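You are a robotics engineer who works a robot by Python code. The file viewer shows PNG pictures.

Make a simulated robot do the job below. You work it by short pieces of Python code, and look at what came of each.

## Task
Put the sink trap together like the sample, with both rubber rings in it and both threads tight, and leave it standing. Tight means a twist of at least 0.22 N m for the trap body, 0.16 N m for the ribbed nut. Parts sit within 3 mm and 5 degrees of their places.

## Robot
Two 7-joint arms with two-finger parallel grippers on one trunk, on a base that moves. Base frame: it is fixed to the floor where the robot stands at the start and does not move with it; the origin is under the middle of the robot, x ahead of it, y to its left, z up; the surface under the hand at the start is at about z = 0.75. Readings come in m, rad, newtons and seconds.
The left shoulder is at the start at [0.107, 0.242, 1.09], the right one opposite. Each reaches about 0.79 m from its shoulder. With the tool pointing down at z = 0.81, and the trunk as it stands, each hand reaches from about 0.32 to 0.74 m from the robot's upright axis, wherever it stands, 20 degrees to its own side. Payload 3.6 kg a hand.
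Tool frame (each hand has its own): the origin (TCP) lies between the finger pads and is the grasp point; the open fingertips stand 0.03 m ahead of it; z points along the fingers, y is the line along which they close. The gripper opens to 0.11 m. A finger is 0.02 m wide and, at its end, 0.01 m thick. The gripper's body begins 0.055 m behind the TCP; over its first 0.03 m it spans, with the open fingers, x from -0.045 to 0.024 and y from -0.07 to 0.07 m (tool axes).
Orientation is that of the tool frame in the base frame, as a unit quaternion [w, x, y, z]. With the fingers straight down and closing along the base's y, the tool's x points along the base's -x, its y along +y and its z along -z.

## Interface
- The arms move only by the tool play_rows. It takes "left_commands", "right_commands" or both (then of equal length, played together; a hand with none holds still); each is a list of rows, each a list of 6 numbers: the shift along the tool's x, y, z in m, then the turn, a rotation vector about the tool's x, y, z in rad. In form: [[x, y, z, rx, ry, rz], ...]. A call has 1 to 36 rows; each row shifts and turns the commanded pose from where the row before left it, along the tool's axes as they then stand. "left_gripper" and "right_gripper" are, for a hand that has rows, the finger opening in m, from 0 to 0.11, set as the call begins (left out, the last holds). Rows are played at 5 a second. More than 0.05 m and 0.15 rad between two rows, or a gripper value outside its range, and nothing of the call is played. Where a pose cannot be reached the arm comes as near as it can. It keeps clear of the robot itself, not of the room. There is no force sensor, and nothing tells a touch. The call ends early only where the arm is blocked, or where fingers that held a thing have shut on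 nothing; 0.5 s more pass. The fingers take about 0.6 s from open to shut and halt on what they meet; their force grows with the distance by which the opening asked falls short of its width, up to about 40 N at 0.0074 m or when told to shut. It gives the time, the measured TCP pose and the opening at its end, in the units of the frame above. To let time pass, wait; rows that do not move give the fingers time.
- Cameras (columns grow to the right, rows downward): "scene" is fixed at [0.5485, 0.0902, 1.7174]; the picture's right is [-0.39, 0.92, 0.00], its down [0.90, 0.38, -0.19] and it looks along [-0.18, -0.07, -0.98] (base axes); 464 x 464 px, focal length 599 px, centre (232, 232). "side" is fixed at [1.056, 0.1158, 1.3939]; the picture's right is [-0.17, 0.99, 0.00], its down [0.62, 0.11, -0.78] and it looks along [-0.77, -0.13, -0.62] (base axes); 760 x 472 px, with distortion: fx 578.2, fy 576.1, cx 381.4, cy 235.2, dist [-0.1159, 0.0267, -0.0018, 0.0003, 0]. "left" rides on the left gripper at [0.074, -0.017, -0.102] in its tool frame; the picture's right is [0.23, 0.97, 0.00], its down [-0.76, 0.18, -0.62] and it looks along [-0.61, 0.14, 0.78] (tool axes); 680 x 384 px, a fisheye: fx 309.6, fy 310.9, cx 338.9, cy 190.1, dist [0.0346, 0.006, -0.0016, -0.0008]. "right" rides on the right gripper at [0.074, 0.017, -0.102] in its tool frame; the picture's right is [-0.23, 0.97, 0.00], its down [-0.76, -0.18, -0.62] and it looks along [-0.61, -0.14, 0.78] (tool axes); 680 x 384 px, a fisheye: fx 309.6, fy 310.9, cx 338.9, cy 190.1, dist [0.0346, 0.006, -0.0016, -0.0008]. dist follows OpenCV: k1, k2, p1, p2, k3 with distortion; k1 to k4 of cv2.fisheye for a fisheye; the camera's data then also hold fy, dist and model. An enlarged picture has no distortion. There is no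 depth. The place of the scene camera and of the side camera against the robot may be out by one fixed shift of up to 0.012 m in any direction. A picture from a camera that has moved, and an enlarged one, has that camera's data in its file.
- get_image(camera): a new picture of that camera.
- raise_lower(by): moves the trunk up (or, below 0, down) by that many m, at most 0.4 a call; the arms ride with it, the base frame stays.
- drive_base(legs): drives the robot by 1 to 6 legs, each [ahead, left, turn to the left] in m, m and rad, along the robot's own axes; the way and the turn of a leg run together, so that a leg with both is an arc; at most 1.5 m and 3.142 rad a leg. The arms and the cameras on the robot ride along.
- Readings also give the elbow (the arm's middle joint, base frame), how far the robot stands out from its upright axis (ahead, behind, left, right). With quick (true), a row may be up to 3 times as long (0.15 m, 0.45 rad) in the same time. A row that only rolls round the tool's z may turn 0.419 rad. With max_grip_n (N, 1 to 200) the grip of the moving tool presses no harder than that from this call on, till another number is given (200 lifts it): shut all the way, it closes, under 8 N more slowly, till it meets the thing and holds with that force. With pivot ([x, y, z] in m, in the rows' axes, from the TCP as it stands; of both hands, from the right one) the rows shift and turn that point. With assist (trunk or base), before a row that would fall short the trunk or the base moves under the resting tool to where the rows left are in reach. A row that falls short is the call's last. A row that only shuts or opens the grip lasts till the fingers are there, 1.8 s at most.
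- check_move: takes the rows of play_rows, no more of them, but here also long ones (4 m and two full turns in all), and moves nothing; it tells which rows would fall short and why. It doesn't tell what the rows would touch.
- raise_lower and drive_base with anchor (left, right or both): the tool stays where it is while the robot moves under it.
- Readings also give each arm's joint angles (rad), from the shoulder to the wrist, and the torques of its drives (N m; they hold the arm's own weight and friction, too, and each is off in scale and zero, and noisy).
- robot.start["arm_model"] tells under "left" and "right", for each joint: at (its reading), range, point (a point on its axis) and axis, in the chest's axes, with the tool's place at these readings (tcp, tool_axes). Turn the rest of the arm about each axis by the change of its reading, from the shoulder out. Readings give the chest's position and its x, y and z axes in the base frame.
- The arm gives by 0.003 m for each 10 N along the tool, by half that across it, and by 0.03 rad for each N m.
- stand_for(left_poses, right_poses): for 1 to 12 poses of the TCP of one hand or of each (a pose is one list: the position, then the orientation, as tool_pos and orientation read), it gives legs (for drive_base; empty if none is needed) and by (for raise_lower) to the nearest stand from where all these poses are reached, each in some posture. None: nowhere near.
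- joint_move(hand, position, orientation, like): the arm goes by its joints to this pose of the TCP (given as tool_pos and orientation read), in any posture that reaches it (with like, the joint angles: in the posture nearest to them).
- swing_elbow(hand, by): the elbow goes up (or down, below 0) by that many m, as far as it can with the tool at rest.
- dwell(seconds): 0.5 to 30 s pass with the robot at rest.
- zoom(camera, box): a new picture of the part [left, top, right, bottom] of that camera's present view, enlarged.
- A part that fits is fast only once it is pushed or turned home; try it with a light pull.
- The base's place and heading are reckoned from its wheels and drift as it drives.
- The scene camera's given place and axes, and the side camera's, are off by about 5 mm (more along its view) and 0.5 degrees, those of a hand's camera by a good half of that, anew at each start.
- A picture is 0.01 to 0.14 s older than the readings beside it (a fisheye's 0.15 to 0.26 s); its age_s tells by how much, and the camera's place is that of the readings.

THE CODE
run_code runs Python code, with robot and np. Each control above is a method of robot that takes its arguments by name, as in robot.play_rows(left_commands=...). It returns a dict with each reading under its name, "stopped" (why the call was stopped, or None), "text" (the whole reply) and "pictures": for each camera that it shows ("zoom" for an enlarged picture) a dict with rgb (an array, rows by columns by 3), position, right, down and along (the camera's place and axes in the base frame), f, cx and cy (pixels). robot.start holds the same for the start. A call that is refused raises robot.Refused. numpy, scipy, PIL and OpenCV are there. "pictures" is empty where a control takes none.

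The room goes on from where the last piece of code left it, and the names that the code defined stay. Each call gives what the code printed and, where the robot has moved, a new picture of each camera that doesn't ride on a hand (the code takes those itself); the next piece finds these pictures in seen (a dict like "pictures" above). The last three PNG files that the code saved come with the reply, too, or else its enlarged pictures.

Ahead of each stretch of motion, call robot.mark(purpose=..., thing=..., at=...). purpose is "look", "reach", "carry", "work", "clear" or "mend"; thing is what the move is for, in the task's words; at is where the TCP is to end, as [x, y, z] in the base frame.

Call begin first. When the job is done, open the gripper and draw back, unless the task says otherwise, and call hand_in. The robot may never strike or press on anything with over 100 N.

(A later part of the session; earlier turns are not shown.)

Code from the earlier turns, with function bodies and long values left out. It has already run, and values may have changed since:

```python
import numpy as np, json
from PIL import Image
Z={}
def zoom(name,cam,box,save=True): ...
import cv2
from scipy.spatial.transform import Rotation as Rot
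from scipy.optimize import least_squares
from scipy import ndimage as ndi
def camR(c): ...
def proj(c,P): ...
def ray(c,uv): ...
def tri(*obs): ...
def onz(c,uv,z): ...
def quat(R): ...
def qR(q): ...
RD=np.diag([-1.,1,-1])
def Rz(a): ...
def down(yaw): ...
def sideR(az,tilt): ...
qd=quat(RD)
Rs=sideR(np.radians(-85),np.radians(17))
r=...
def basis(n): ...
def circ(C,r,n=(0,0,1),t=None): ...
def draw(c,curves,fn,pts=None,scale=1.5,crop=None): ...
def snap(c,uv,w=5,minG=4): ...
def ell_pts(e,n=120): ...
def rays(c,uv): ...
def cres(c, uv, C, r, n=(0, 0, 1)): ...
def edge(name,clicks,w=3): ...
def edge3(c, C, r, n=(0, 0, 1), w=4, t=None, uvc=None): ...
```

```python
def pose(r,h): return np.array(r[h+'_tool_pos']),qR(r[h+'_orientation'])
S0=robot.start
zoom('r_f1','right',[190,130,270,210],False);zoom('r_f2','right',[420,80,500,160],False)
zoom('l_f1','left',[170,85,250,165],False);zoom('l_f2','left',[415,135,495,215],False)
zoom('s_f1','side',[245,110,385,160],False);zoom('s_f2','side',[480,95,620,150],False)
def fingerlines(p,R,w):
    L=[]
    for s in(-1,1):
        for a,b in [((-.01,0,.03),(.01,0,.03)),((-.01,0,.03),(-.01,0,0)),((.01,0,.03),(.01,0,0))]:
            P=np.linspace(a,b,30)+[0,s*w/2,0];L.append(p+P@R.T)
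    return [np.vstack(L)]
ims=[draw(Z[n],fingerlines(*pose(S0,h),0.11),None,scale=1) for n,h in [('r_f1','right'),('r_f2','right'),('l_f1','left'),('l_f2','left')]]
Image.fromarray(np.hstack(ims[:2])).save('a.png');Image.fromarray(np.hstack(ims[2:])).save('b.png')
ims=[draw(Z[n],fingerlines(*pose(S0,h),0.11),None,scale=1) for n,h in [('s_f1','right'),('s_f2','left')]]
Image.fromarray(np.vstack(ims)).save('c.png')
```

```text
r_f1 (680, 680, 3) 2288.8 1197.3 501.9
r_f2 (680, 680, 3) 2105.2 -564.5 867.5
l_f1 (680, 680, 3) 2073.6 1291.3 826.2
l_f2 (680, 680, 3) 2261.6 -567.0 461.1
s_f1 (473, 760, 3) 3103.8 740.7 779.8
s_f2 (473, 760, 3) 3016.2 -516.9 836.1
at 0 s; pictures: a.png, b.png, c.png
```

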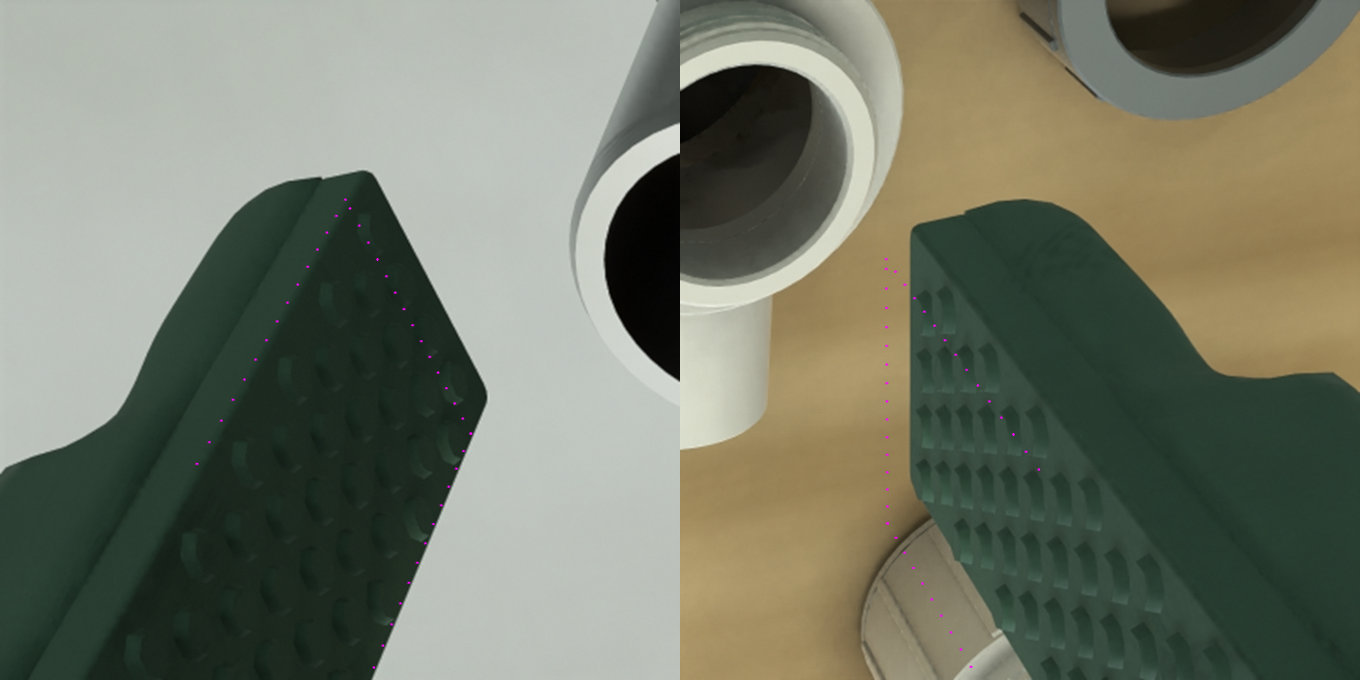

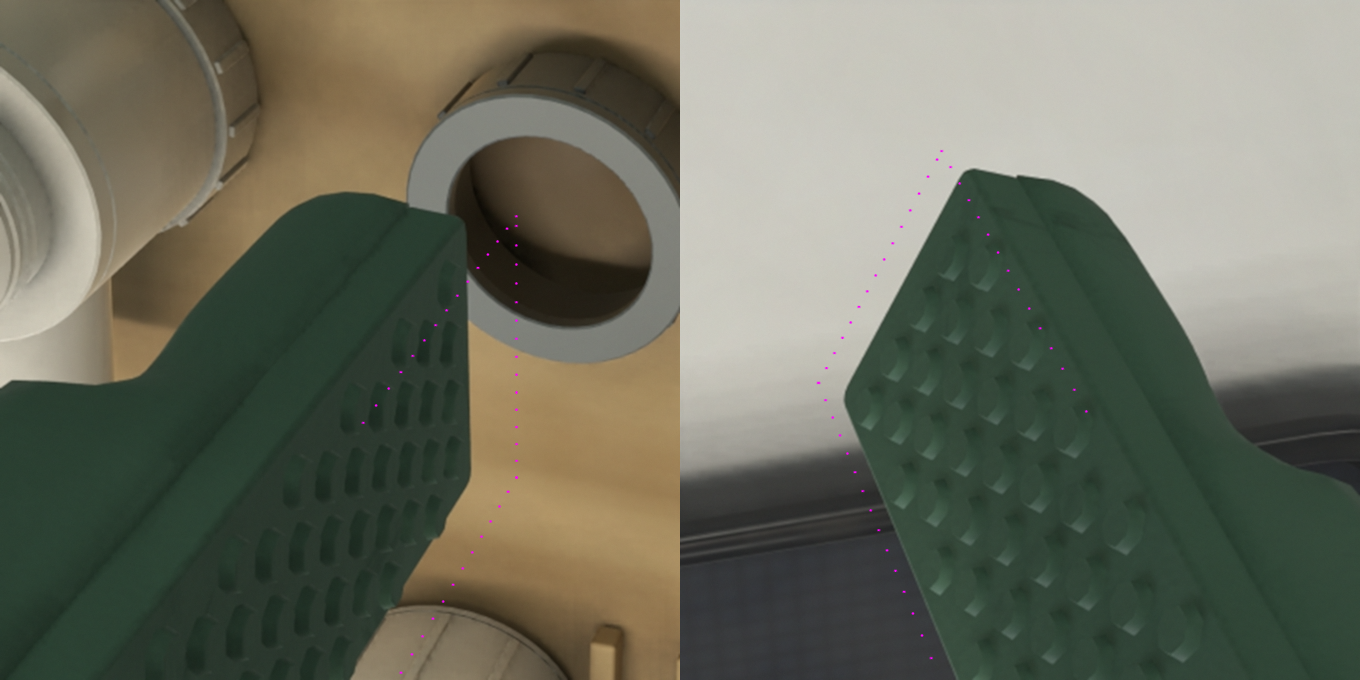

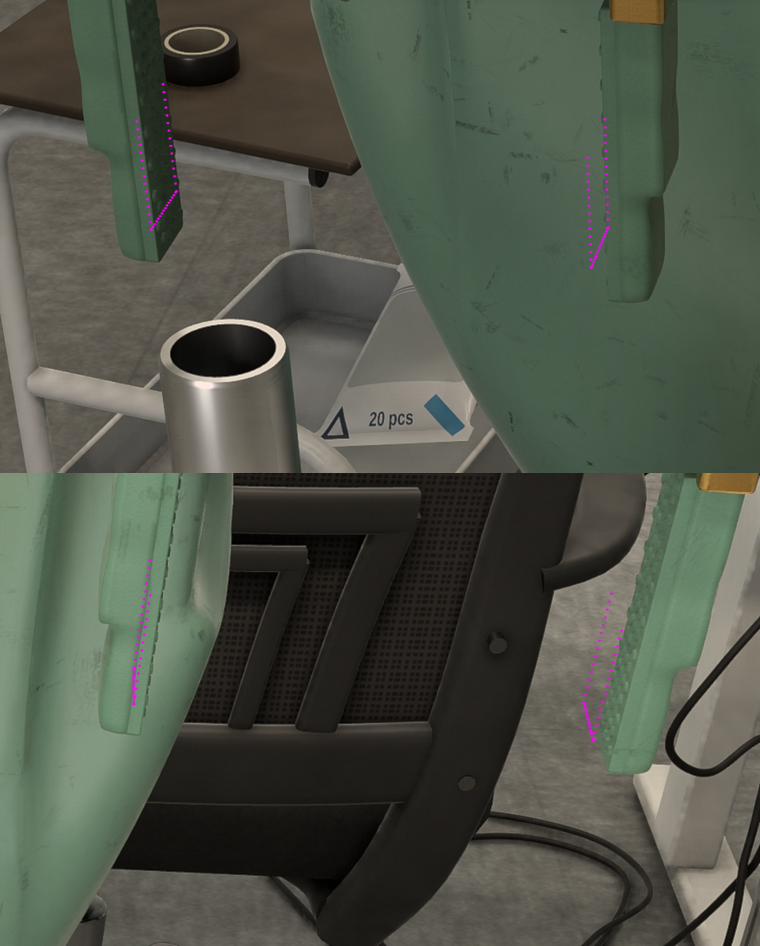

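```python
CAMS=['scene','side','left','right']
def camof(name): return {'t':'scene','s':'side','l':'left','r':'right'}[name[0]]
def corr(c,d):
    R=camR(c);U,_,V=np.linalg.svd(R);R=U@V
    o=dict(c);o['position']=c['position']+R.T@d[:3];R2=Rot.from_rotvec(d[3:6]).as_matrix()@R
    o['right'],o['down'],o['along']=R2;return o
FO=[('r_f1','right',(1,-1),(370,168)),('r_f1','right',(-1,-1),(489,397)),('r_f2','right',(1,1),(231,225)),('r_f2','right',(-1,1),(231,488)),
('l_f1','left',(1,-1),(466,217)),('l_f1','left',(-1,-1),(471,484)),('l_f2','left',(1,1),(286,167)),('l_f2','left',(-1,1),(162,399)),
('s_f1','right',(-1,-1),(159,262)),('s_f1','right',(1,-1),(183,224)),('s_f1','right',(-1,1),(609,301)),('s_f2','left',(-1,-1),(139,262)),('s_f2','left',(-1,1),(610,299))]
PO={'A':[('s_pipe',(441,322)),('t_pipe',(409,117)),('l_b',(645,67)),('r_p',(300,445))],
'B':[('s_blue',(67,453)),('t_blue',(2,336)),('r_b',(217,570)),('l_bl',(297,476))],
'C':[('l_b',(507,576)),('r_a',(517,568))],'D':[('r_samp',(144,158)),('l_samp',(333,469))]}
# circles: name -> (init centre, r, [(img, centre px)])
CO={'pipe_in':([.445,.211,.925],.013,[('s_pipe',(380,66)),('t_pipe',(265,216)),('l_b',(459,394)),('r_p',(416,592))]),
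'samp_in':([.42,-.125,.995],.013,[('s_f1',(223,350)),('r_samp',(215,537))]),
'body_out':([.475,.003,.833],.0208,[('s_body',(232,103)),('t_body',(219,169)),('r_samp',(613,348)),('l_a',(228,403))]),
'nut_in':([.482,.098,.775],.0198,[('s_body',(533,287)),('t_nutred',(161,91)),('r_a',(288,327)),('l_f1',(549,231))]),
'red_in':([.55,.196,.756],.0265,[('s_cup',(582,172)),('t_nutred',(325,360)),('r_a',(448,400))]),
'cup_in':([.62,.072,.82],.0227,[('s_cup',(169,172)),('t_cup',(184,219)),('l_b',(134,519))])}
EO={}
tiles=[]
for k,(C,r0,obs) in CO.items():
    EO[k]=[]
    for n,uvc in obs:
        p=edge3(Z[n],C,r0,uvc=np.array(uvc),w=3);EO[k].append((n,p))
        lo=p.min(0)-20;hi=p.max(0)+20;lo=np.maximum(lo,0)
        tiles.append(cv2.resize(draw(Z[n],[],None,pts=p,scale=2,crop=[*lo,*hi]),(300,260)))
while len(tiles)%5: tiles.append(tiles[0]*0)
Image.fromarray(np.vstack([np.hstack(tiles[i:i+5]) for i in range(0,len(tiles),5)])).save('a.png')
```

```text
at 0 s; pictures: a.png
```

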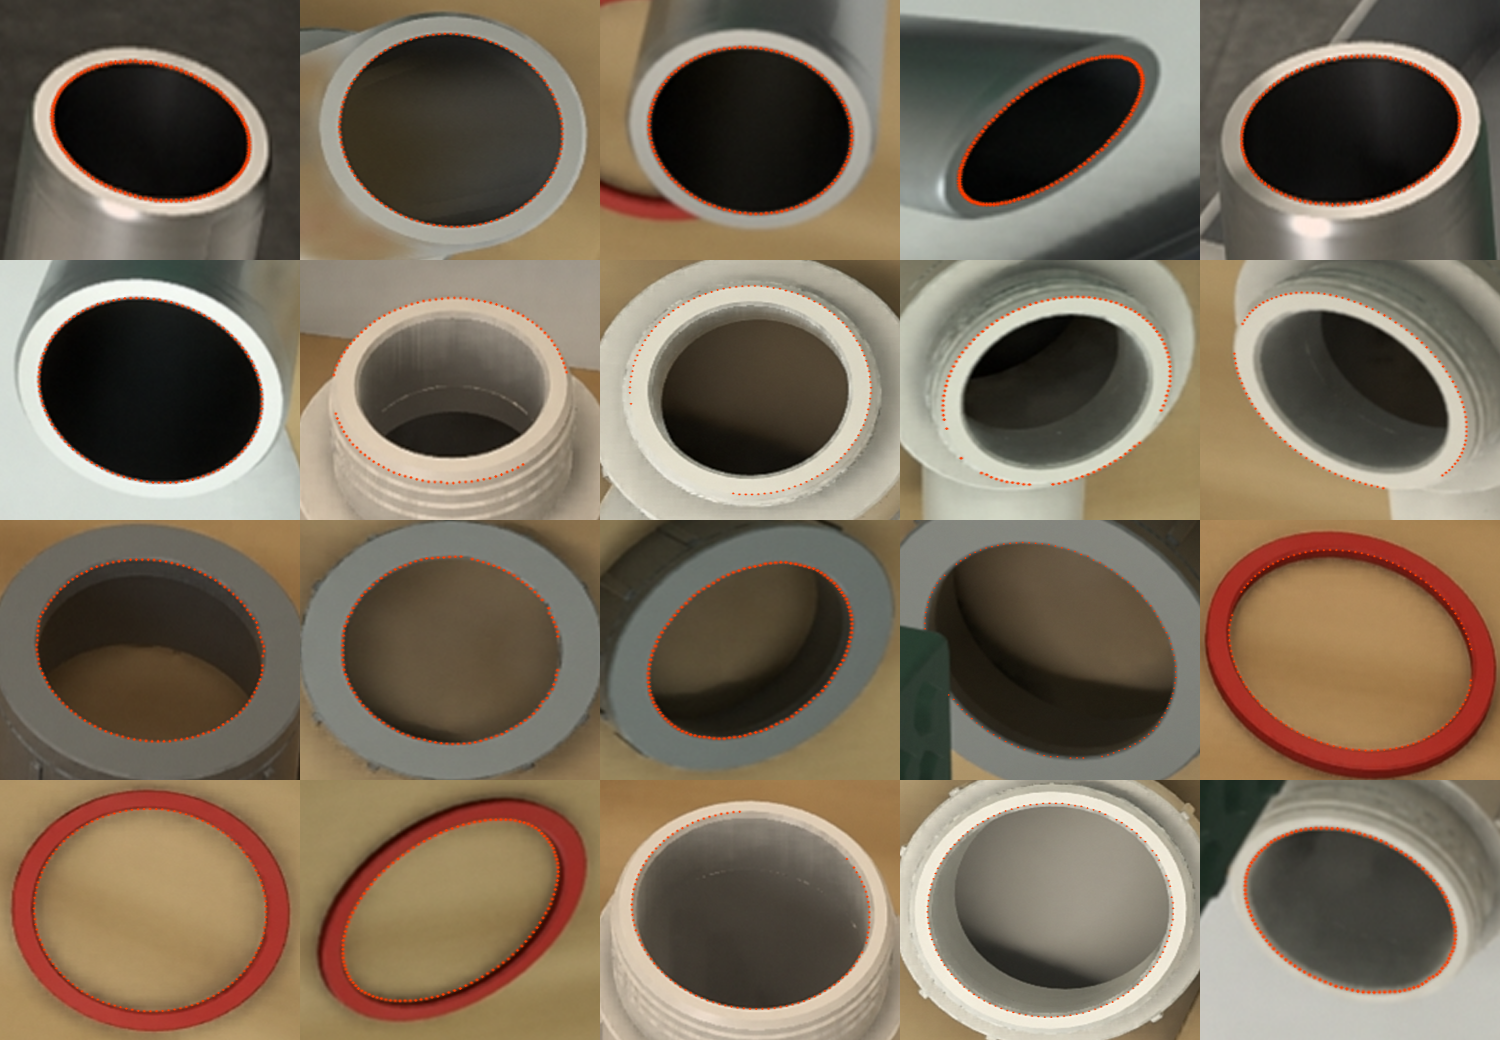

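```python
EO['body_out']=[o for o in EO['body_out'] if o[0]!='s_body']
EO['red_in']=[o for o in EO['red_in'] if o[0]!='r_a']
class Par:
    def __init__(s,**kw):
        s.sl={};v=[];i=0
        for k,a in kw.items():
            a=np.atleast_1d(np.array(a,float));s.sl[k]=slice(i,i+len(a));i+=len(a);v.append(a)
        s.x0=np.concatenate(v)
    def un(s,x): return {k:x[sl] for k,sl in s.sl.items()}
def pres(c,uv,P):
    d=ray(c,uv);v=P-c['position'];e=v-d*(v@d);u,w,_=basis(d);return np.array([e@u,e@w])
init={c:np.zeros(6) for c in CAMS}
init.update(shift=np.zeros(3),fin=[0.01,0.0557,0.03],zb=0.755,A=[.381,.265],B=[.68,-.17],C=[.68,.27],D=[.38,-.17],dl=np.zeros(3),dr=np.zeros(3))
for k,(C,r0,_) in CO.items(): init[k]=list(C)+[r0]
def ba0(p):
    R=[]
    cc=lambda n:corr(Z[n],p[camof(n)])
    for n,h,(sx,sy),uv in FO:
        P,Rm=pose(S0,h);X=P+Rm@(p['fin']*[sx,sy,1])
        R.append(pres(cc(n),uv,X)/(0.0002 if n[0]!='s' else 0.0005))
    for k,obs in PO.items():
        for n,uv in obs: R.append(pres(cc(n),uv,np.r_[p[k],p['zb']])/0.001)
    for k,obs in EO.items():
        for n,pts in obs: R.append(cres(cc(n),pts[::3],p[k][:3],p[k][3])/0.0003/np.sqrt(len(pts[::3])/4))
    for c in CAMS:
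        if c in('scene','side'):
            dp=p[c][:3]-camR(S0['pictures'][c])@p['shift'];R+= [dp/[.004,.004,.008],p[c][3:]/0.007]
        else: R+=[p[c][:3]/[.002,.002,.004],p[c][3:]/0.004]
    R+=[p['shift']/0.006,(p['fin']-[0.01,0.0555,0.03])/[.0004,.0005,.0004],p['dl'],p['dr']]
    return np.concatenate(R)
pp=Par(**init);sol=least_squares(lambda x:ba0(pp.un(x)),pp.x0,x_scale=0.001)
B=pp.un(sol.x);sd=pp.un(np.sqrt(np.diag(np.linalg.inv(sol.jac.T@sol.jac))))
print(sol.cost*2,len(sol.fun))
for k in B: print(k,B[k],sd[k])
print(sol.fun[:50])
CAL={c:B[c].copy() for c in CAMS}
def cz(n): return corr(Z[n],CAL[camof(n)])
```

```text
27.525726421549376 769
scene [-0.0039 -0.0092  0.0013 -0.0063 -0.0005 -0.0022] [0.0021 0.0024 0.0014 0.0029 0.0024 0.0019]
side [-0.0023 -0.0036  0.0003 -0.0057  0.0008 -0.0005] [0.002  0.0025 0.001  0.0033 0.0025 0.0011]
left [ 0.0013 -0.0015  0.0036  0.0014  0.004  -0.0005] [0.0003 0.0004 0.0006 0.0021 0.0014 0.0012]
right [-0.0011  0.0028 -0.0027 -0.0003  0.0028  0.0002] [0.0003 0.0004 0.0006 0.0023 0.0018 0.0011]
shift [-0.0043 -0.0041  0.0011] [0.0033 0.0029 0.0037]
fin [0.0099 0.0561 0.03  ] [0.0001 0.0002 0.0004]
zb [0.756] [0.0011]
A [0.369  0.2596] [0.0008 0.0007]
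B [ 0.6702 -0.1806] [0.001  0.0009]
C [0.669  0.2607] [0.0015 0.0011]
D [ 0.3698 -0.1805] [0.001  0.0011]
dl [ 0.  0. -0.] [1. 1. 1.]
dr [ 0. -0. -0.] [1. 1. 1.]
pipe_in [0.4338 0.2056 0.9314 0.0129] [0.0003 0.0003 0.0005 0.0001]
samp_in [ 0.4191 -0.1262  1.005   0.0129] [0.0003 0.0003 0.0005 0.0001]
body_out [ 0.4663 -0.0034  0.8398  0.0207] [0.0005 0.0003 0.0007 0.0001]
nut_in [0.4717 0.0918 0.7809 0.0197] [0.0006 0.0003 0.0008 0.0001]
red_in [0.5404 0.1895 0.7604 0.0263] [0.0007 0.0005 0.001  0.0001]
cup_in [0.6109 0.0651 0.8237 0.0221] [0.0006 0.0004 0.0008 0.0001]
[-0.1571  0.434   0.4276  0.0719  0.1836 -0.1341 -0.707  -0.0718  0.3831 -0.0742 -0.2329 -0.2358 -0.3893 -0.1297  0.4623  0.2134  0.0914  0.0535
 -0.2762 -0.2751  0.0874  0.6742  0.1919 -0.47    0.0591  0.5077  0.0875  0.0712  0.1883  0.1945  0.4912 -0.3164 -0.7286  0.1209  0.0004 -0.0226
 -0.0417  0.3001 -0.0571 -0.2314  0.1038 -0.0232  0.5792  0.0015 -0.5083  0.1505 -0.0634 -0.0631  0.064   0.0893]
at 0 s; pictures: none, as the robot has not moved
```

```python
def rz(n,uv,xy,r=None,z=None):
    # front-surface point on a cylinder of radius r about xy -> z ; or at height z -> r
    c=cz(n) if isinstance(n,str) else n;d=ray(c,uv);o=c['position']
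    if r is None: return np.linalg.norm(onz(c,uv,z)[:2]-xy)
    a=d[:2]@d[:2];b=2*d[:2]@(o[:2]-xy);cc=(o[:2]-xy)@(o[:2]-xy)-r*r
    s=(-b-np.sqrt(max(b*b-4*a*cc,0)))/2/a;return (o+s*d)[2]
cup=B['cup_in'][:2];body=B['body_out'][:2];nut=B['nut_in'][:2];pipe=B['pipe_in'][:2];samp=B['samp_in'][:2];red=B['red_in'][:2]
print('cup bottom',rz('s_cup',(163,390),cup,.030),'shoulder',rz('s_cup',(167,291),cup,.0302))
print('pipe bottom',rz('s_pipe',(305,449),pipe,.016),'flange top',rz('s_pipe',(339,289),pipe,.021),rz('s_pipe',(339,293),pipe,.021))
print('nut bottom',rz('s_body',(533,405),nut,.0275),rz('s_body',(533,353),nut,.0275))
print('body shoulder',rz('s_body',(233,209),body,.0295),'collar top',rz('s_body',(275,317),body,.0305),'bottom',rz('s_body',(275,356),body,.0305))
print('sample: blue top',rz('s_samp',(325,160),samp,.0165),'nut top',rz('s_samp',(327,207),samp,.027),'nut bottom',rz('s_samp',(332,301),samp,.0275),'shoulder',rz('s_samp',(335,322),samp,.0295))
print('collar top',rz('s_samp2',(355,121),samp,.0305),'red',rz('s_samp2',(358,172),samp,.0312),rz('s_samp2',(358,185),samp,.0312),'bottom',rz('s_samp2',(375,328),samp,.030))
def prof(xy,L): return [circ([*xy,z],r) for r,z in L]
draw(cz('s_cup'),prof(cup,[(.0251,.8237),(.0302,.8095),(.0302,.7565)])+prof(red,[(.0313,.7604),(.0313,.757)]),'a.png',scale=2)
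draw(cz('s_samp'),prof(samp,[(.0197,.932),(.0272,.932),(.0275,.908),(.0295,.90)]),'b.png',scale=2)
draw(cz('s_body'),prof(body,[(.0207,.8398),(.0295,.825),(.0305,.7565)])+prof(nut,[(.0272,.7809),(.0275,.757)]),'c.png',scale=2)
print('spout end',tri((cz('s_body'),(181,344)),(cz('t_body'),(120,391))))
```

```text
cup bottom 0.7595595665914606 shoulder 0.8082691990277248
pipe bottom 0.7575818700718223 flange top 0.8465021171328352 0.8445997798003234
nut bottom 0.7575402254860533 0.7810979535804037
body shoulder 0.8229515048125443 collar top 0.7739714663070186 bottom 0.7561040207884383
sample: blue top 0.9356186288553054 nut top 0.9303771199885953 nut bottom 0.904824571262683 shoulder 0.9003909512003281
collar top 0.8490258415776301 red 0.8337896130361427 0.8297014438630289 bottom 0.7816839129265734
spout end (array([ 0.5264, -0.0083,  0.7957]), array([0., 0.]))
at 0 s; pictures: a.png, b.png, c.png
```

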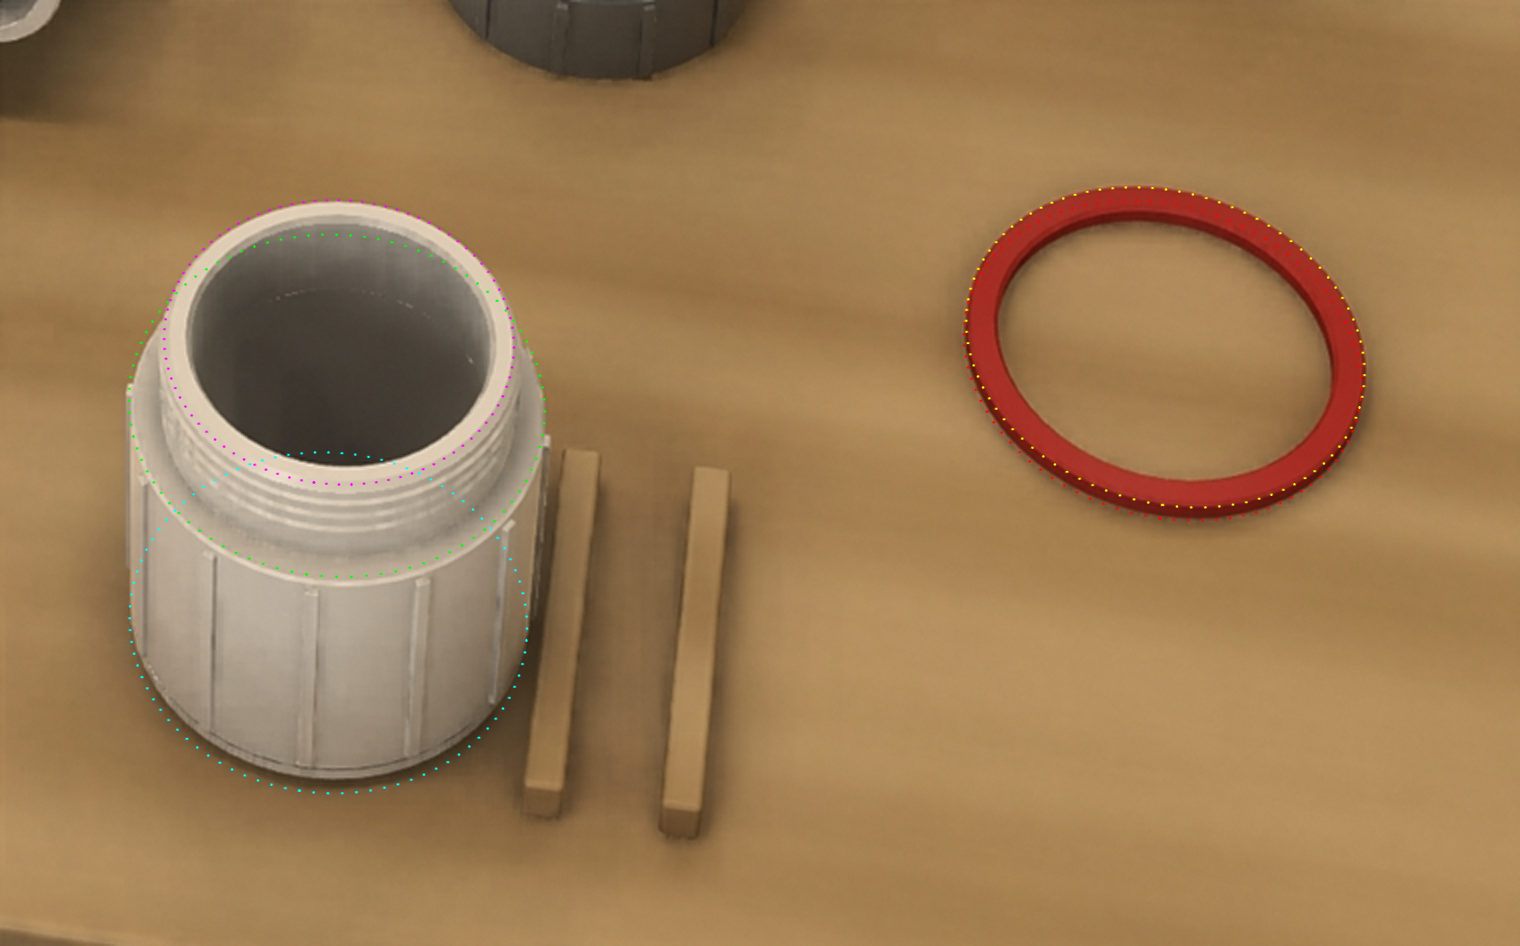

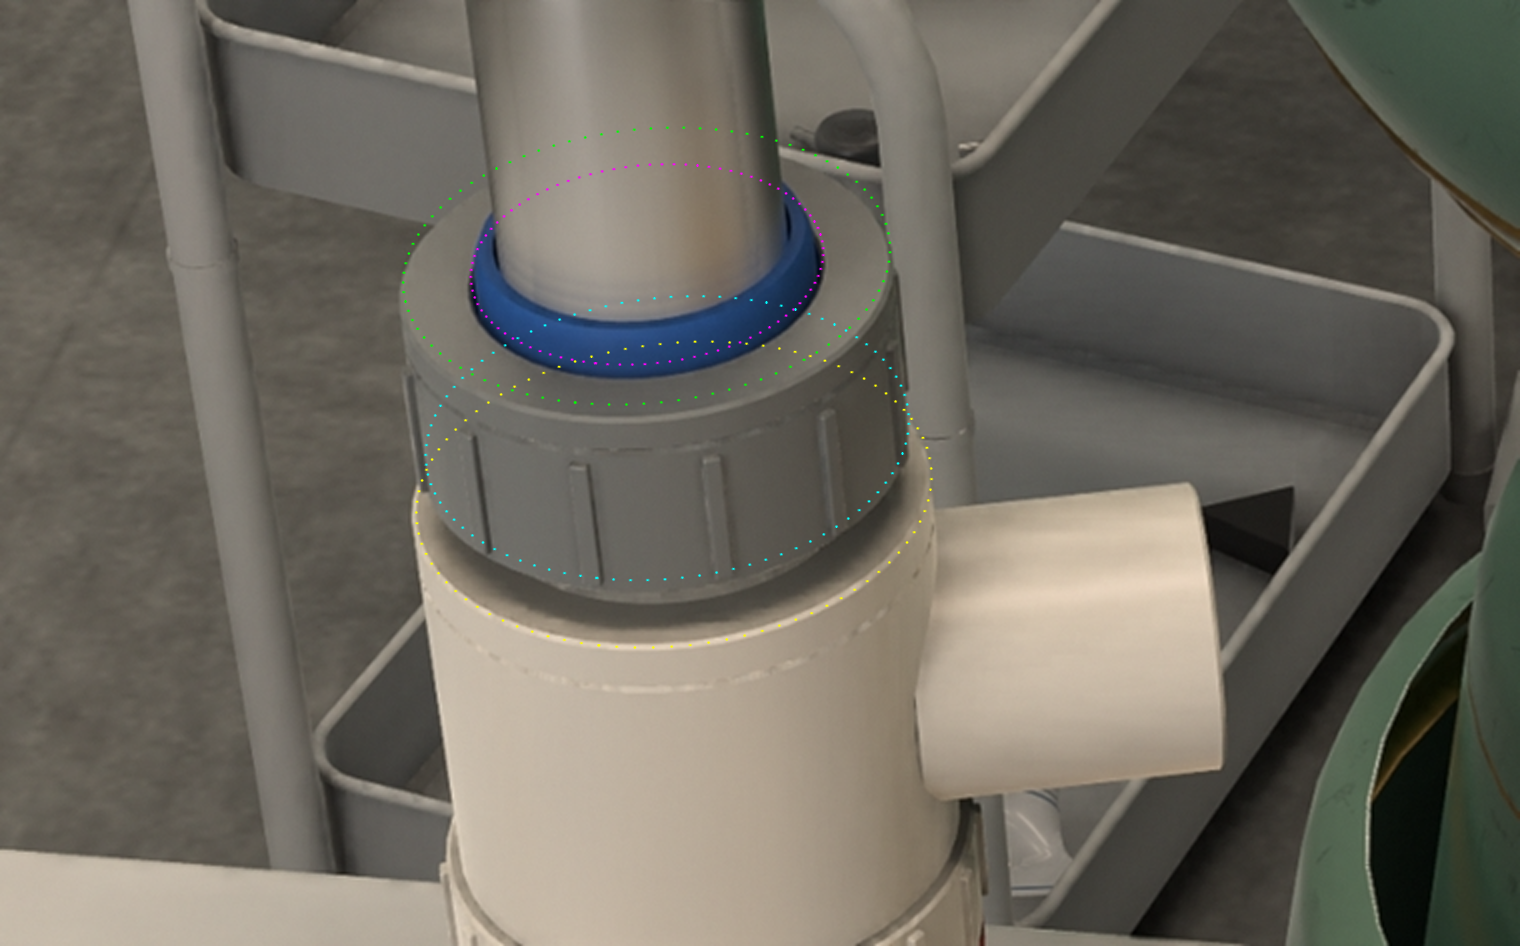

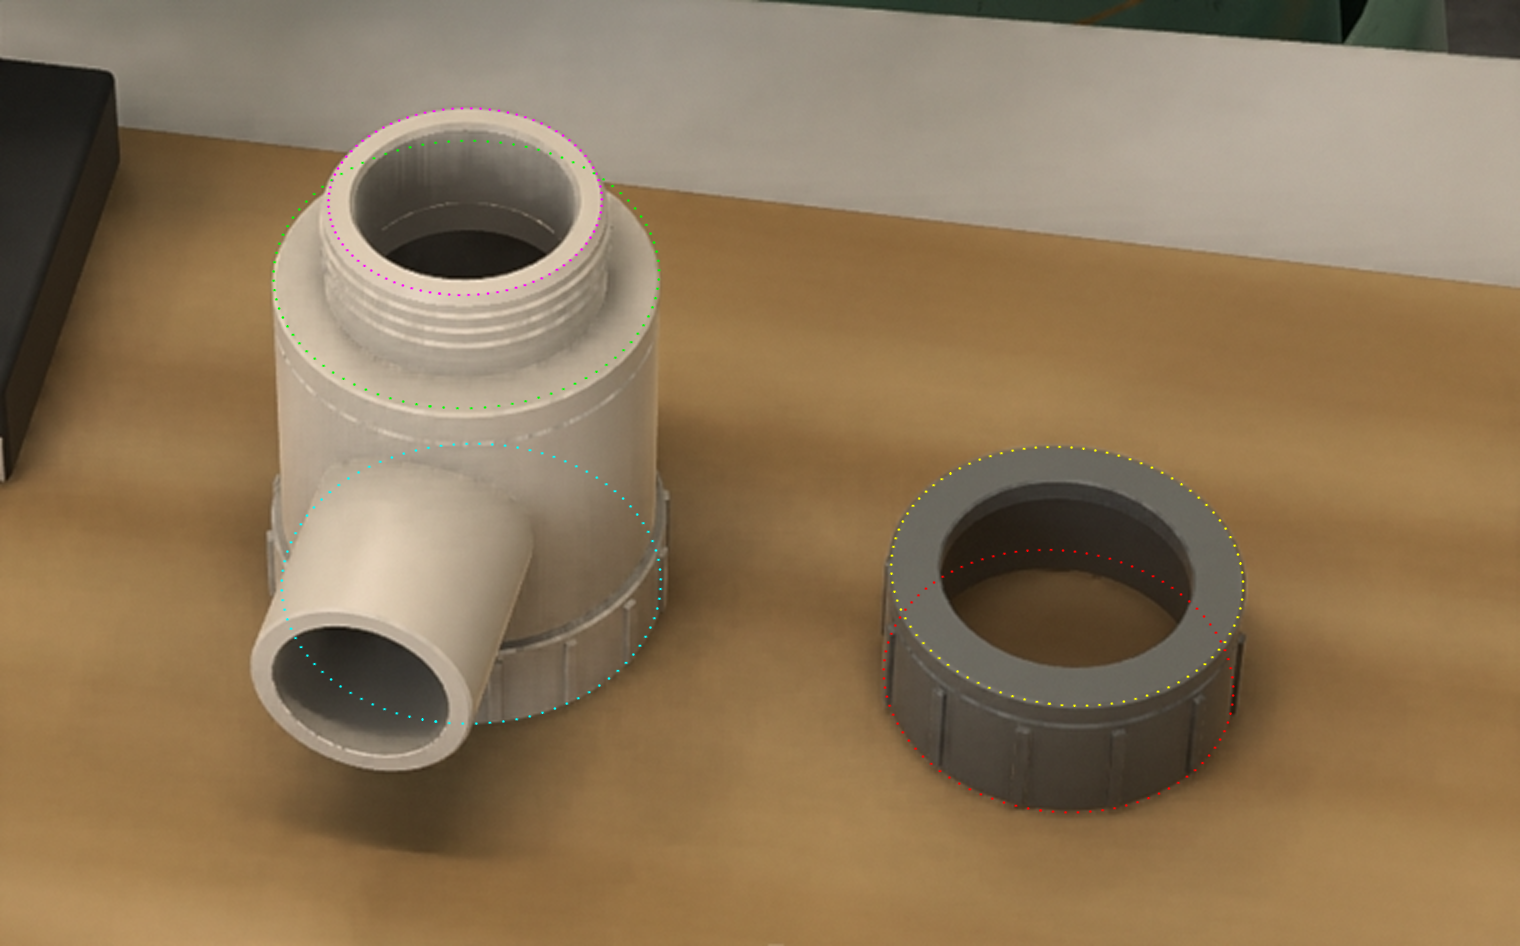

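```python
def full(cam,pics=None): return corr((pics or S0['pictures'])[cam],CAL[cam])
print('plate',tri((full('side'),(402,188)),(full('scene'),(277,110))))
for uv in [(200,187),(0,114),(464,279)]: print('edge',onz(full('scene'),uv,0.75))
for z in (0.03,0.15): print('base front',onz(cz('r_f'),(230,20),z),onz(cz('r_p'),(35,310),z),onz(cz('l_samp'),(640,390),z))
for z in (0.2,0.3): print('base front',onz(cz('r_p'),(52,200),z))
print('floor seen to',onz(cz('l_samp'),(640,458),0),onz(cz('l_samp'),(300,385),0))
print('tray',[onz(full('side'),uv,0.765) for uv in [(606,445),(750,392)]])
# flange
obs=[(n,edge3(cz(n),[*pipe,.8465],.021,w=2)) for n in ['s_pipe','t_pipe','l_b']]
zoom('s_fl','side',[460,245,580,320],False)
draw(cz('s_fl'),prof(pipe,[(.021,.8465),(.021,.844)]),'a.png',scale=3,crop=[230,130,530,330])
# blue ring
EB=[('s_blue',edge('s_blue',[(163,280),(185,228),(250,193),(300,201),(311,235),(285,283),(220,317),(178,311)],2)),
('t_blue',edge('t_blue',[(76,242),(95,194),(140,173),(180,193),(190,230),(172,277),(127,299),(88,280)],2)),
('r_b',edge('r_b',[(209,475),(225,446),(262,437),(320,458),(344,500),(328,532),(290,541),(232,516)],2)),
('l_bl',edge('l_bl',[(251,398),(258,384),(277,382),(325,410),(353,458),(345,474),(327,475),(278,446)],2))]
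def fitc(obs,C,r,n=None,rfix=False):
    def f(x):
        nn=(0,0,1) if n is None else (x[4],x[5],1)
        return np.concatenate([cres(c,p,x[:3],x[3],nn) for c,p in obs]+[[(x[3]-r)*(100 if rfix else 1e-4)]])*1000
    x0=list(C)+[r]+([] if n is None else [n[0]/n[2],n[1]/n[2]])
    s=least_squares(f,x0,loss='soft_l1',f_scale=0.2,x_scale=0.001)
    return s.x,np.sqrt(np.mean(s.fun**2))
xb,e=fitc([(cz(n),p) for n,p in EB],[.635,-.15,.777],.0165,(0,-.2,1));print(xb,e)
nb=np.r_[xb[4:6],1];nb/=np.linalg.norm(nb);print('tilt',np.degrees(np.arccos(nb[2])))
draw(cz('s_blue'),[circ(xb[:3]-nb*d,r,nb) for d,r in [(0,xb[3]),(.011,.019),(.011,.0215),(.016,.0215)]],'b.png',scale=4,crop=[130,160,400,410])
```

```text
plate (array([ 0.1533, -0.0022,  0.7928]), array([0.0012, 0.0012]))
edge [ 0.3124 -0.072   0.75  ]
edge [ 0.3271 -0.4397  0.75  ]
edge [0.2872 0.384  0.75  ]
base front [ 0.1792 -0.1696  0.03  ] [0.1158 0.2747 0.03  ] [ 0.1985 -0.0637  0.03  ]
base front [ 0.195 -0.159  0.15 ] [0.1384 0.2382 0.15  ] [ 0.2069 -0.0362  0.15  ]
base front [0.0503 0.2451 0.2   ]
base front [0.0793 0.2124 0.3   ]
floor seen to [ 0.3252 -0.0643  0.    ] [ 0.3713 -0.8667  0.    ]
tray [array([0.6332, 0.3211, 0.765 ]), array([0.5241, 0.5315, 0.765 ])]
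s_fl (473, 760, 3) 3559.0 -484.0 -60.9
[ 0.6305 -0.1541  0.7779  0.0166  0.005  -0.2436] 0.25635058453460513
tilt 13.694123356917753
at 0 s; pictures: a.png, b.png
```

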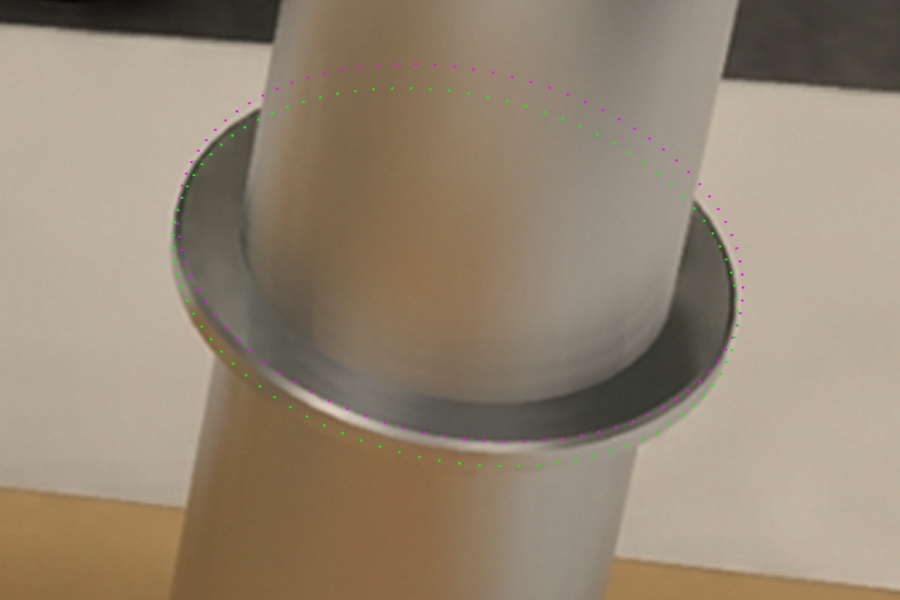

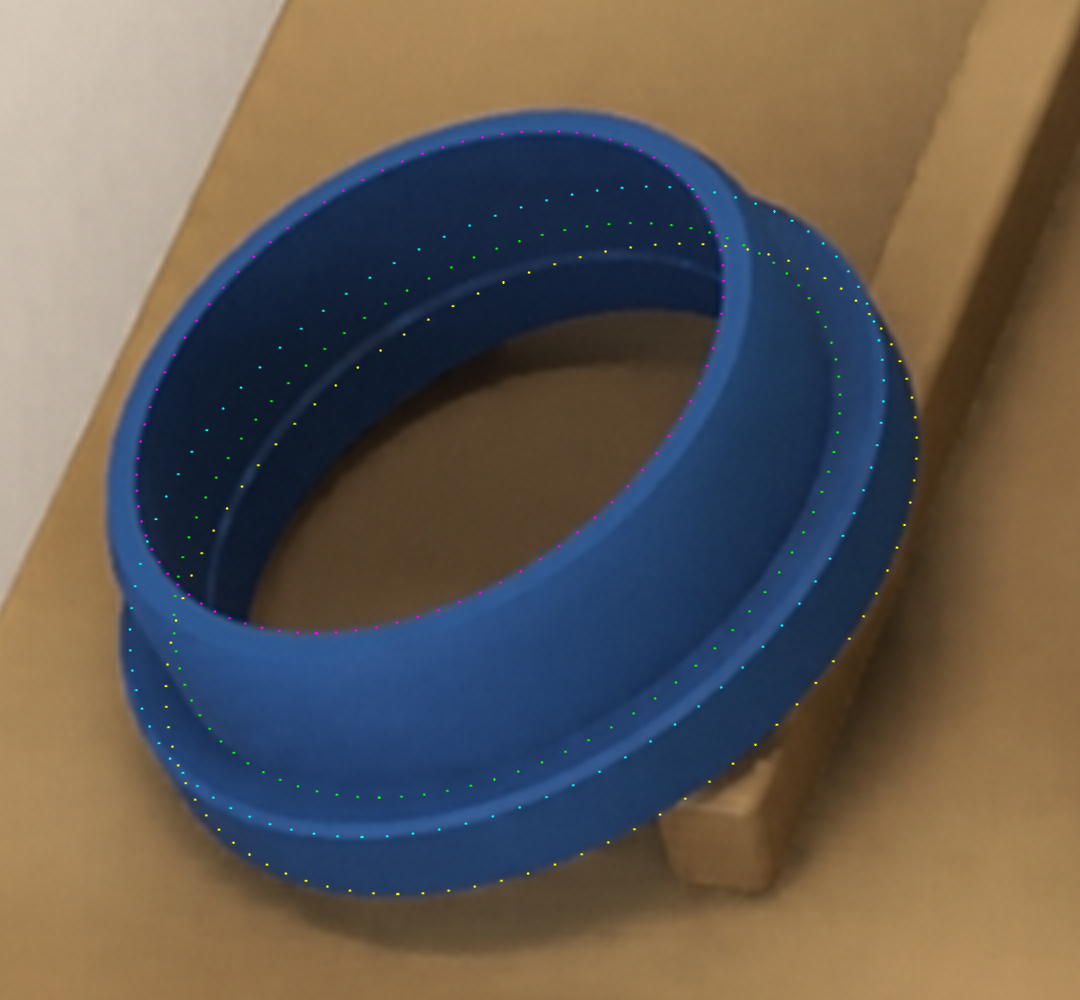

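```python
AM=S0['arm_model']
def fk(h,q,cp,cA):
    m=AM[h];R=np.eye(3);t=np.zeros(3);pts=[];axs=[]
    for i in range(7):
        a=np.array(m['axis'][i]);a/=np.linalg.norm(a);p=np.array(m['point'][i])
        pts.append(R@p+t);axs.append(R@a)
        Ri=Rot.from_rotvec(a*(q[i]-m['at'][i])).as_matrix();t=R@(p-Ri@p)+t;R=R@Ri
    C=np.array(cA).T;cp=np.array(cp)
    return cp+C@(R@m['tcp']+t),C@R@np.array(m['tool_axes']).T,cp+np.array(pts)@C.T,np.array(axs)@C.T
def ik(h,P,Rm,q0,cp,cA):
    rg=np.array(AM[h]['range'])
    def f(q):
        p,R,_,_=fk(h,q,cp,cA);return np.r_[(p-P)*10,Rot.from_matrix(R@Rm.T).as_rotvec(),(q-q0)*0.01]
    s=least_squares(f,np.clip(q0,rg[:,0]+.01,rg[:,1]-.01),bounds=(rg[:,0],rg[:,1]));return s.x,np.linalg.norm(s.fun[:6])
ZB=0.757
def cupgrip(az=-85,tilt=16,d=0.018,h=0.0305):
    R=sideR(np.radians(az),np.radians(tilt));return np.r_[cup,ZB+h]-R[:,2]*d,R
Rtilt=Rot.from_rotvec(np.cross([0,0,1],nb)/np.linalg.norm(np.cross([0,0,1],nb))*np.arccos(nb[2])).as_matrix()
Lp=[('red',np.r_[red,.788],down(1.57)),('cup',np.r_[cup,.86],down(1.6)),('side',*cupgrip())]
Rp=[('body',np.r_[body,.83],down(0.4)),('cup',np.r_[cup,.89],down(0.4)),('pipe',np.r_[pipe,.925],down(0)),('pipeup',np.r_[pipe,1.07],down(0)),('pipecup',np.r_[cup,1.08],down(0)),('blue',xb[:3]+nb*.02,Rtilt@down(-1.57)),('bluecup',np.r_[cup,1.03],down(-1.57)),('nut',np.r_[nut,.803],down(0.0))]
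for sh in [(0.04,0.07),(0.06,0.08)]:
    print(sh);cp=np.array(S0['chest position'])+[*sh,0]
    for h,L in(('left',Lp),('right',Rp)):
        q=np.array(S0[h+'_joint angles'])
        for n,P,R in L:
            q,e=ik(h,P,R,q,cp,S0['chest axes']);print(' ',h,n,q.round(2),round(e,3),fk(h,q,cp,S0['chest axes'])[2][3].round(2))
print(robot.stand_for(left_poses=[list(P)+quat(R) for n,P,R in Lp],right_poses=[list(P)+quat(R) for n,P,R in Rp])['text'])
```

```text
(0.04, 0.07)
  left red [ 1.3   0.51 -1.26  1.76 -2.71  2.08 -1.13] 0.0 [0.4  0.44 0.96]
  left cup [ 1.55  0.06 -1.27  1.2  -2.67  2.14 -1.21] 0.0 [0.45 0.3  1.02]
  left side [ 0.73  0.12 -0.33  1.3  -2.11  1.5  -1.74] 0.0 [0.31 0.34 0.83]
  right body [ 1.89  0.44 -1.88  2.02 -2.09  1.53 -2.41] 0.0 [ 0.44 -0.28  1.1 ]
  right cup [ 1.94  0.11 -1.81  1.24 -1.89  1.68 -2.94] 0.0 [ 0.46 -0.18  1.12]
  right pipe [ 1.96 -0.19 -1.63  1.52 -1.99  1.81 -2.  ] 0.0 [ 0.44 -0.08  1.13]
  right pipeup [ 2.26 -0.2  -1.47  1.36 -1.84  2.05 -2.23] 0.0 [ 0.42 -0.08  1.22]
  right pipecup [ 2.25  0.04 -1.71  1.03 -1.86  2.1  -2.88] 0.0 [ 0.43 -0.16  1.22]
  right blue [ 1.56  0.73 -1.51  1.39 -1.99  1.53 -1.39] 0.0 [ 0.39 -0.36  1.03]
  right bluecup [ 2.11  0.09 -1.61  1.13 -2.    2.07 -1.22] 0.0 [ 0.45 -0.17  1.18]
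  right nut [ 1.78  0.14 -1.85  1.75 -2.11  1.55 -1.97] 0.0 [ 0.46 -0.19  1.07]
(0.06, 0.08)
  left red [ 1.27  0.51 -1.26  1.83 -2.74  2.11 -1.08] 0.0 [0.42 0.45 0.95]
  left cup [ 1.52  0.06 -1.27  1.29 -2.7   2.18 -1.16] 0.0 [0.47 0.31 1.01]
  left side [ 0.66  0.1  -0.32  1.4  -2.16  1.5  -1.7 ] 0.0 [0.32 0.34 0.82]
  right body [ 1.89  0.48 -1.89  2.11 -2.12  1.54 -2.36] 0.0 [ 0.46 -0.28  1.1 ]
  right cup [ 1.95  0.17 -1.8   1.38 -1.91  1.67 -2.87] 0.0 [ 0.48 -0.19  1.13]
  right pipe [ 1.96 -0.16 -1.61  1.63 -2.    1.81 -1.93] 0.0 [ 0.47 -0.08  1.13]
  right pipeup [ 2.25 -0.17 -1.44  1.47 -1.84  2.05 -2.15] 0.0 [ 0.44 -0.08  1.22]
  right pipecup [ 2.26  0.12 -1.67  1.18 -1.86  2.09 -2.79] 0.0 [ 0.45 -0.17  1.22]
  right blue [ 1.55  0.8  -1.52  1.49 -1.99  1.51 -1.35] 0.0 [ 0.4  -0.37  1.03]
  right bluecup [ 2.12  0.16 -1.6   1.28 -1.98  2.06 -1.13] 0.0 [ 0.46 -0.18  1.18]
  right nut [ 1.8   0.17 -1.87  1.85 -2.12  1.53 -1.89] 0.0 [ 0.48 -0.19  1.08]
legs: [[0.075, 0.15, 0.0]]
by: 0.0
at 0 s; pictures: scene, side
```

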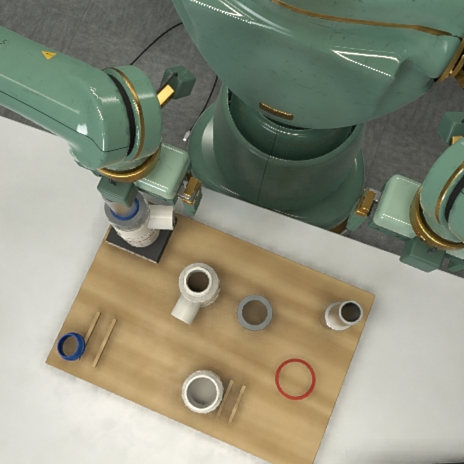

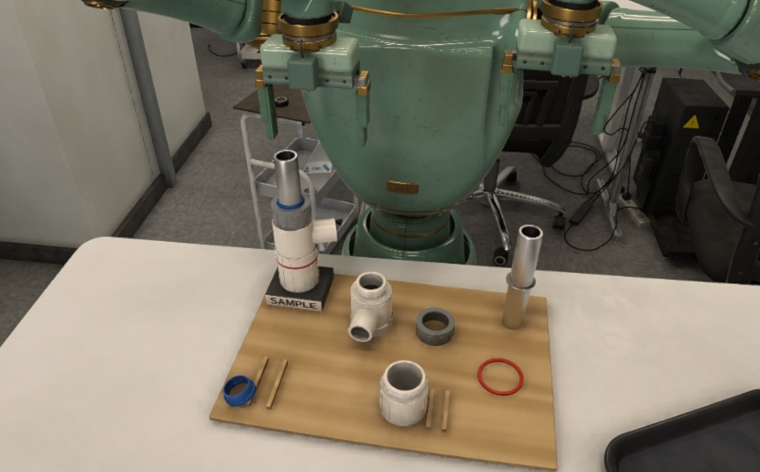

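```python
def segd(a,b,xy,ztop):
    t=np.linspace(0,1,40)[:,None];P=a+(b-a)*t
    return np.min(np.hypot(np.linalg.norm(P[:,:2]-xy,axis=1),np.maximum(P[:,2]-ztop,0)))
Lp=[('red',np.r_[red,.788],down(1.57)),('red',np.r_[red,.788],down(3.14)),('cup',np.r_[cup,.86],down(4.7)),('body',np.r_[body,.83],down(3.6)),('cup',np.r_[cup,.89],down(5.4)),('pipe',np.r_[pipe,.925],down(3.14)),('pipeup',np.r_[pipe,1.02],down(3.14)),('pipecup',np.r_[cup,1.08],down(3.14)),('nut',np.r_[nut,.803],down(4.7))]
Rp=[('mid',np.r_[.6,-.1,.98],sideR(np.radians(90),np.radians(55))),('side',*cupgrip(90)),('blue',xb[:3]+nb*.02,Rtilt@down(-1.57)),('bluecup',np.r_[cup,1.03],down(-1.57)),('side',*cupgrip(90))]
for sh,th in [((0.075,0.0),0),((0.075,-0.04),0),((0.08,-0.04),0.12)]:
    print(sh,th);cp=Rz(th)@np.array(S0['chest position'])+[*sh,0];cA=np.array(S0['chest axes'])@Rz(th).T
    for h,L in(('left',Lp),('right',Rp)):
        q=np.array(S0[h+'_joint angles'])
        for n,P,R in L:
            q,e=ik(h,P,R,q,cp,cA);pts=fk(h,q,cp,cA)[2];print(' ',h,n,q.round(2),round(e,3),pts[3].round(2),round(segd(pts[3],pts[5],samp,1.005),3),round(np.linalg.norm(pts[5]-pts[1]),3))
print(robot.stand_for(left_poses=[list(P)+quat(R) for n,P,R in Lp],right_poses=[list(P)+quat(R) for n,P,R in Rp])['text'])
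r=robot.check_move(right_commands=[[-0.15,0,0,0,0,1.5]]);print(r)
```

```text
(0.075, 0.0) 0
  left red [ 1.24  0.76 -1.23  1.97 -2.66  2.03 -1.13] 0.0 [0.39 0.44 0.97] 0.338 0.38
  left red [ 1.08  0.71 -1.03  1.97 -2.86  2.23  0.26] 0.0 [0.38 0.43 0.93] 0.338 0.38
  left cup [ 1.41  0.29 -1.13  1.57 -2.86  2.36  1.8 ] 0.0 [0.47 0.31 0.98] 0.275 0.467
  left body [ 1.4   0.22 -1.4   1.96 -2.73  2.24  1.33] 0.0 [0.47 0.28 0.97] 0.132 0.383
  left cup [ 1.46  0.29 -1.12  1.58 -2.86  2.44  2.47] 0.0 [0.47 0.31 1.  ] 0.281 0.465
  left pipe [ 1.6   0.97 -1.23  2.46 -2.3   2.21  0.69] 0.0 [0.38 0.48 1.06] 0.35 0.257
  left pipeup [ 1.86  0.92 -1.12  2.36 -2.11  2.41  0.59] 0.0 [0.39 0.47 1.11] 0.39 0.282
  left pipecup [ 2.1   0.29 -1.4   1.39 -2.23  2.37  0.27] 0.0 [0.47 0.3  1.18] 0.379 0.498
  left nut [ 1.21  0.51 -1.27  2.13 -2.86  2.29  2.21] 0.0 [0.42 0.37 0.94] 0.224 0.341
  right mid [ 1.82  0.77 -1.44  1.78 -1.61  1.4  -0.99] 0.0 [ 0.43 -0.44  1.1 ] 0.23 0.423
  right side [ 1.02  0.37 -1.11  1.34 -1.3   0.89 -1.61] 0.0 [ 0.4  -0.33  0.89] 0.137 0.506
  right blue [ 1.59  0.67 -1.58  1.57 -2.02  1.47 -1.11] 0.0 [ 0.44 -0.41  1.03] 0.208 0.465
  right bluecup [ 2.14 -0.08 -1.62  1.09 -1.94  2.03 -1.08] 0.0 [ 0.47 -0.19  1.19] 0.199 0.544
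  right side [ 0.9   0.3  -0.89  1.34 -1.57  1.05 -1.58] 0.0 [ 0.38 -0.31  0.86] 0.124 0.507
(0.075, -0.04) 0
  left red [ 1.25  0.88 -1.24  1.99 -2.58  1.95 -1.17] 0.0 [0.37 0.42 0.98] 0.338 0.377
  left red [ 1.    0.79 -0.92  1.99 -2.86  2.23  0.16] 0.0 [0.36 0.41 0.93] 0.338 0.377
  left cup [ 1.38  0.4  -1.1   1.64 -2.86  2.38  1.75] 0.0 [0.46 0.3  0.98] 0.275 0.453
  left body [ 1.37  0.35 -1.37  2.06 -2.74  2.26  1.28] 0.0 [0.46 0.28 0.97] 0.132 0.358
  left cup [ 1.44  0.4  -1.09  1.65 -2.86  2.46  2.41] 0.0 [0.46 0.3  0.99] 0.281 0.451
  left pipe [ 1.54  1.13 -1.16  2.47 -2.29  2.2   0.55] 0.0 [0.34 0.47 1.06] 0.35 0.254
  left pipeup [ 1.83  1.07 -1.09  2.37 -2.14  2.44  0.42] 0.0 [0.35 0.46 1.11] 0.39 0.28
  left pipecup [ 2.08  0.4  -1.37  1.46 -2.28  2.42  0.19] 0.0 [0.47 0.3  1.17] 0.378 0.485
  left nut [ 1.16  0.64 -1.2   2.2  -2.86  2.29  2.13] 0.0 [0.4  0.37 0.94] 0.224 0.326
  right mid [ 1.79  0.66 -1.39  1.76 -1.68  1.41 -0.9 ] 0.0 [ 0.45 -0.45  1.09] 0.233 0.428
  right side [ 1.01  0.26 -1.08  1.28 -1.4   0.88 -1.56] 0.0 [ 0.4  -0.34  0.88] 0.14 0.516
  right blue [ 1.58  0.57 -1.57  1.55 -2.06  1.48 -1.04] 0.0 [ 0.45 -0.43  1.02] 0.214 0.47
  right bluecup [ 2.13 -0.23 -1.61  0.89 -1.96  2.07 -1.14] 0.0 [ 0.46 -0.18  1.18] 0.19 0.567
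  right side [ 0.9   0.18 -0.87  1.28 -1.66  1.04 -1.55] 0.0 [ 0.39 -0.32  0.86] 0.127 0.516
(0.08, -0.04) 0.12
  left red [ 1.29  0.69 -1.27  1.88 -2.64  2.02 -1.25] 0.0 [0.36 0.42 0.97] 0.338 0.401
  left red [ 1.13  0.64 -1.06  1.88 -2.86  2.22  0.14] 0.0 [0.35 0.4  0.93] 0.338 0.401
  left cup [ 1.42  0.22 -1.15  1.5  -2.86  2.34  1.7 ] 0.0 [0.44 0.29 0.98] 0.275 0.48
  left body [ 1.4   0.2  -1.41  1.95 -2.72  2.23  1.23] 0.0 [0.44 0.28 0.97] 0.132 0.385
  left cup [ 1.48  0.22 -1.14  1.5  -2.86  2.42  2.37] 0.0 [0.45 0.29 1.  ] 0.281 0.478
  left pipe [ 1.63  0.94 -1.27  2.38 -2.3   2.19  0.53] 0.0 [0.33 0.47 1.06] 0.35 0.279
  left pipeup [ 1.88  0.9  -1.18  2.29 -2.14  2.39  0.43] 0.0 [0.34 0.46 1.12] 0.39 0.302
  left pipecup [ 2.1   0.22 -1.4   1.32 -2.23  2.36  0.15] 0.0 [0.45 0.29 1.18] 0.377 0.511
  left nut [ 1.22  0.48 -1.27  2.09 -2.86  2.29  2.08] 0.0 [0.38 0.36 0.94] 0.224 0.352
  right mid [ 1.82  0.87 -1.44  1.92 -1.65  1.35 -0.82] 0.0 [ 0.46 -0.46  1.1 ] 0.236 0.393
  right side [ 0.96  0.46 -1.08  1.47 -1.33  0.75 -1.47] 0.0 [ 0.43 -0.36  0.88] 0.154 0.485
  right blue [ 1.53  0.79 -1.53  1.72 -2.09  1.47 -0.97] 0.0 [ 0.47 -0.44  1.02] 0.219 0.436
  right bluecup [ 2.11 -0.   -1.58  1.16 -1.99  2.06 -0.97] 0.0 [ 0.51 -0.2   1.18] 0.211 0.533
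  right side [ 0.81  0.35 -0.81  1.47 -1.66  0.96 -1.45] 0.0 [ 0.4  -0.33  0.85] 0.138 0.485
legs: [[0.075, 0.0, 0.0]]
by: -0.1
{'stopped': None, 'text': 'every row is in reach', 'every row is in reach': '', 'pictures': {}}
at 0 s; pictures: scene, side
```

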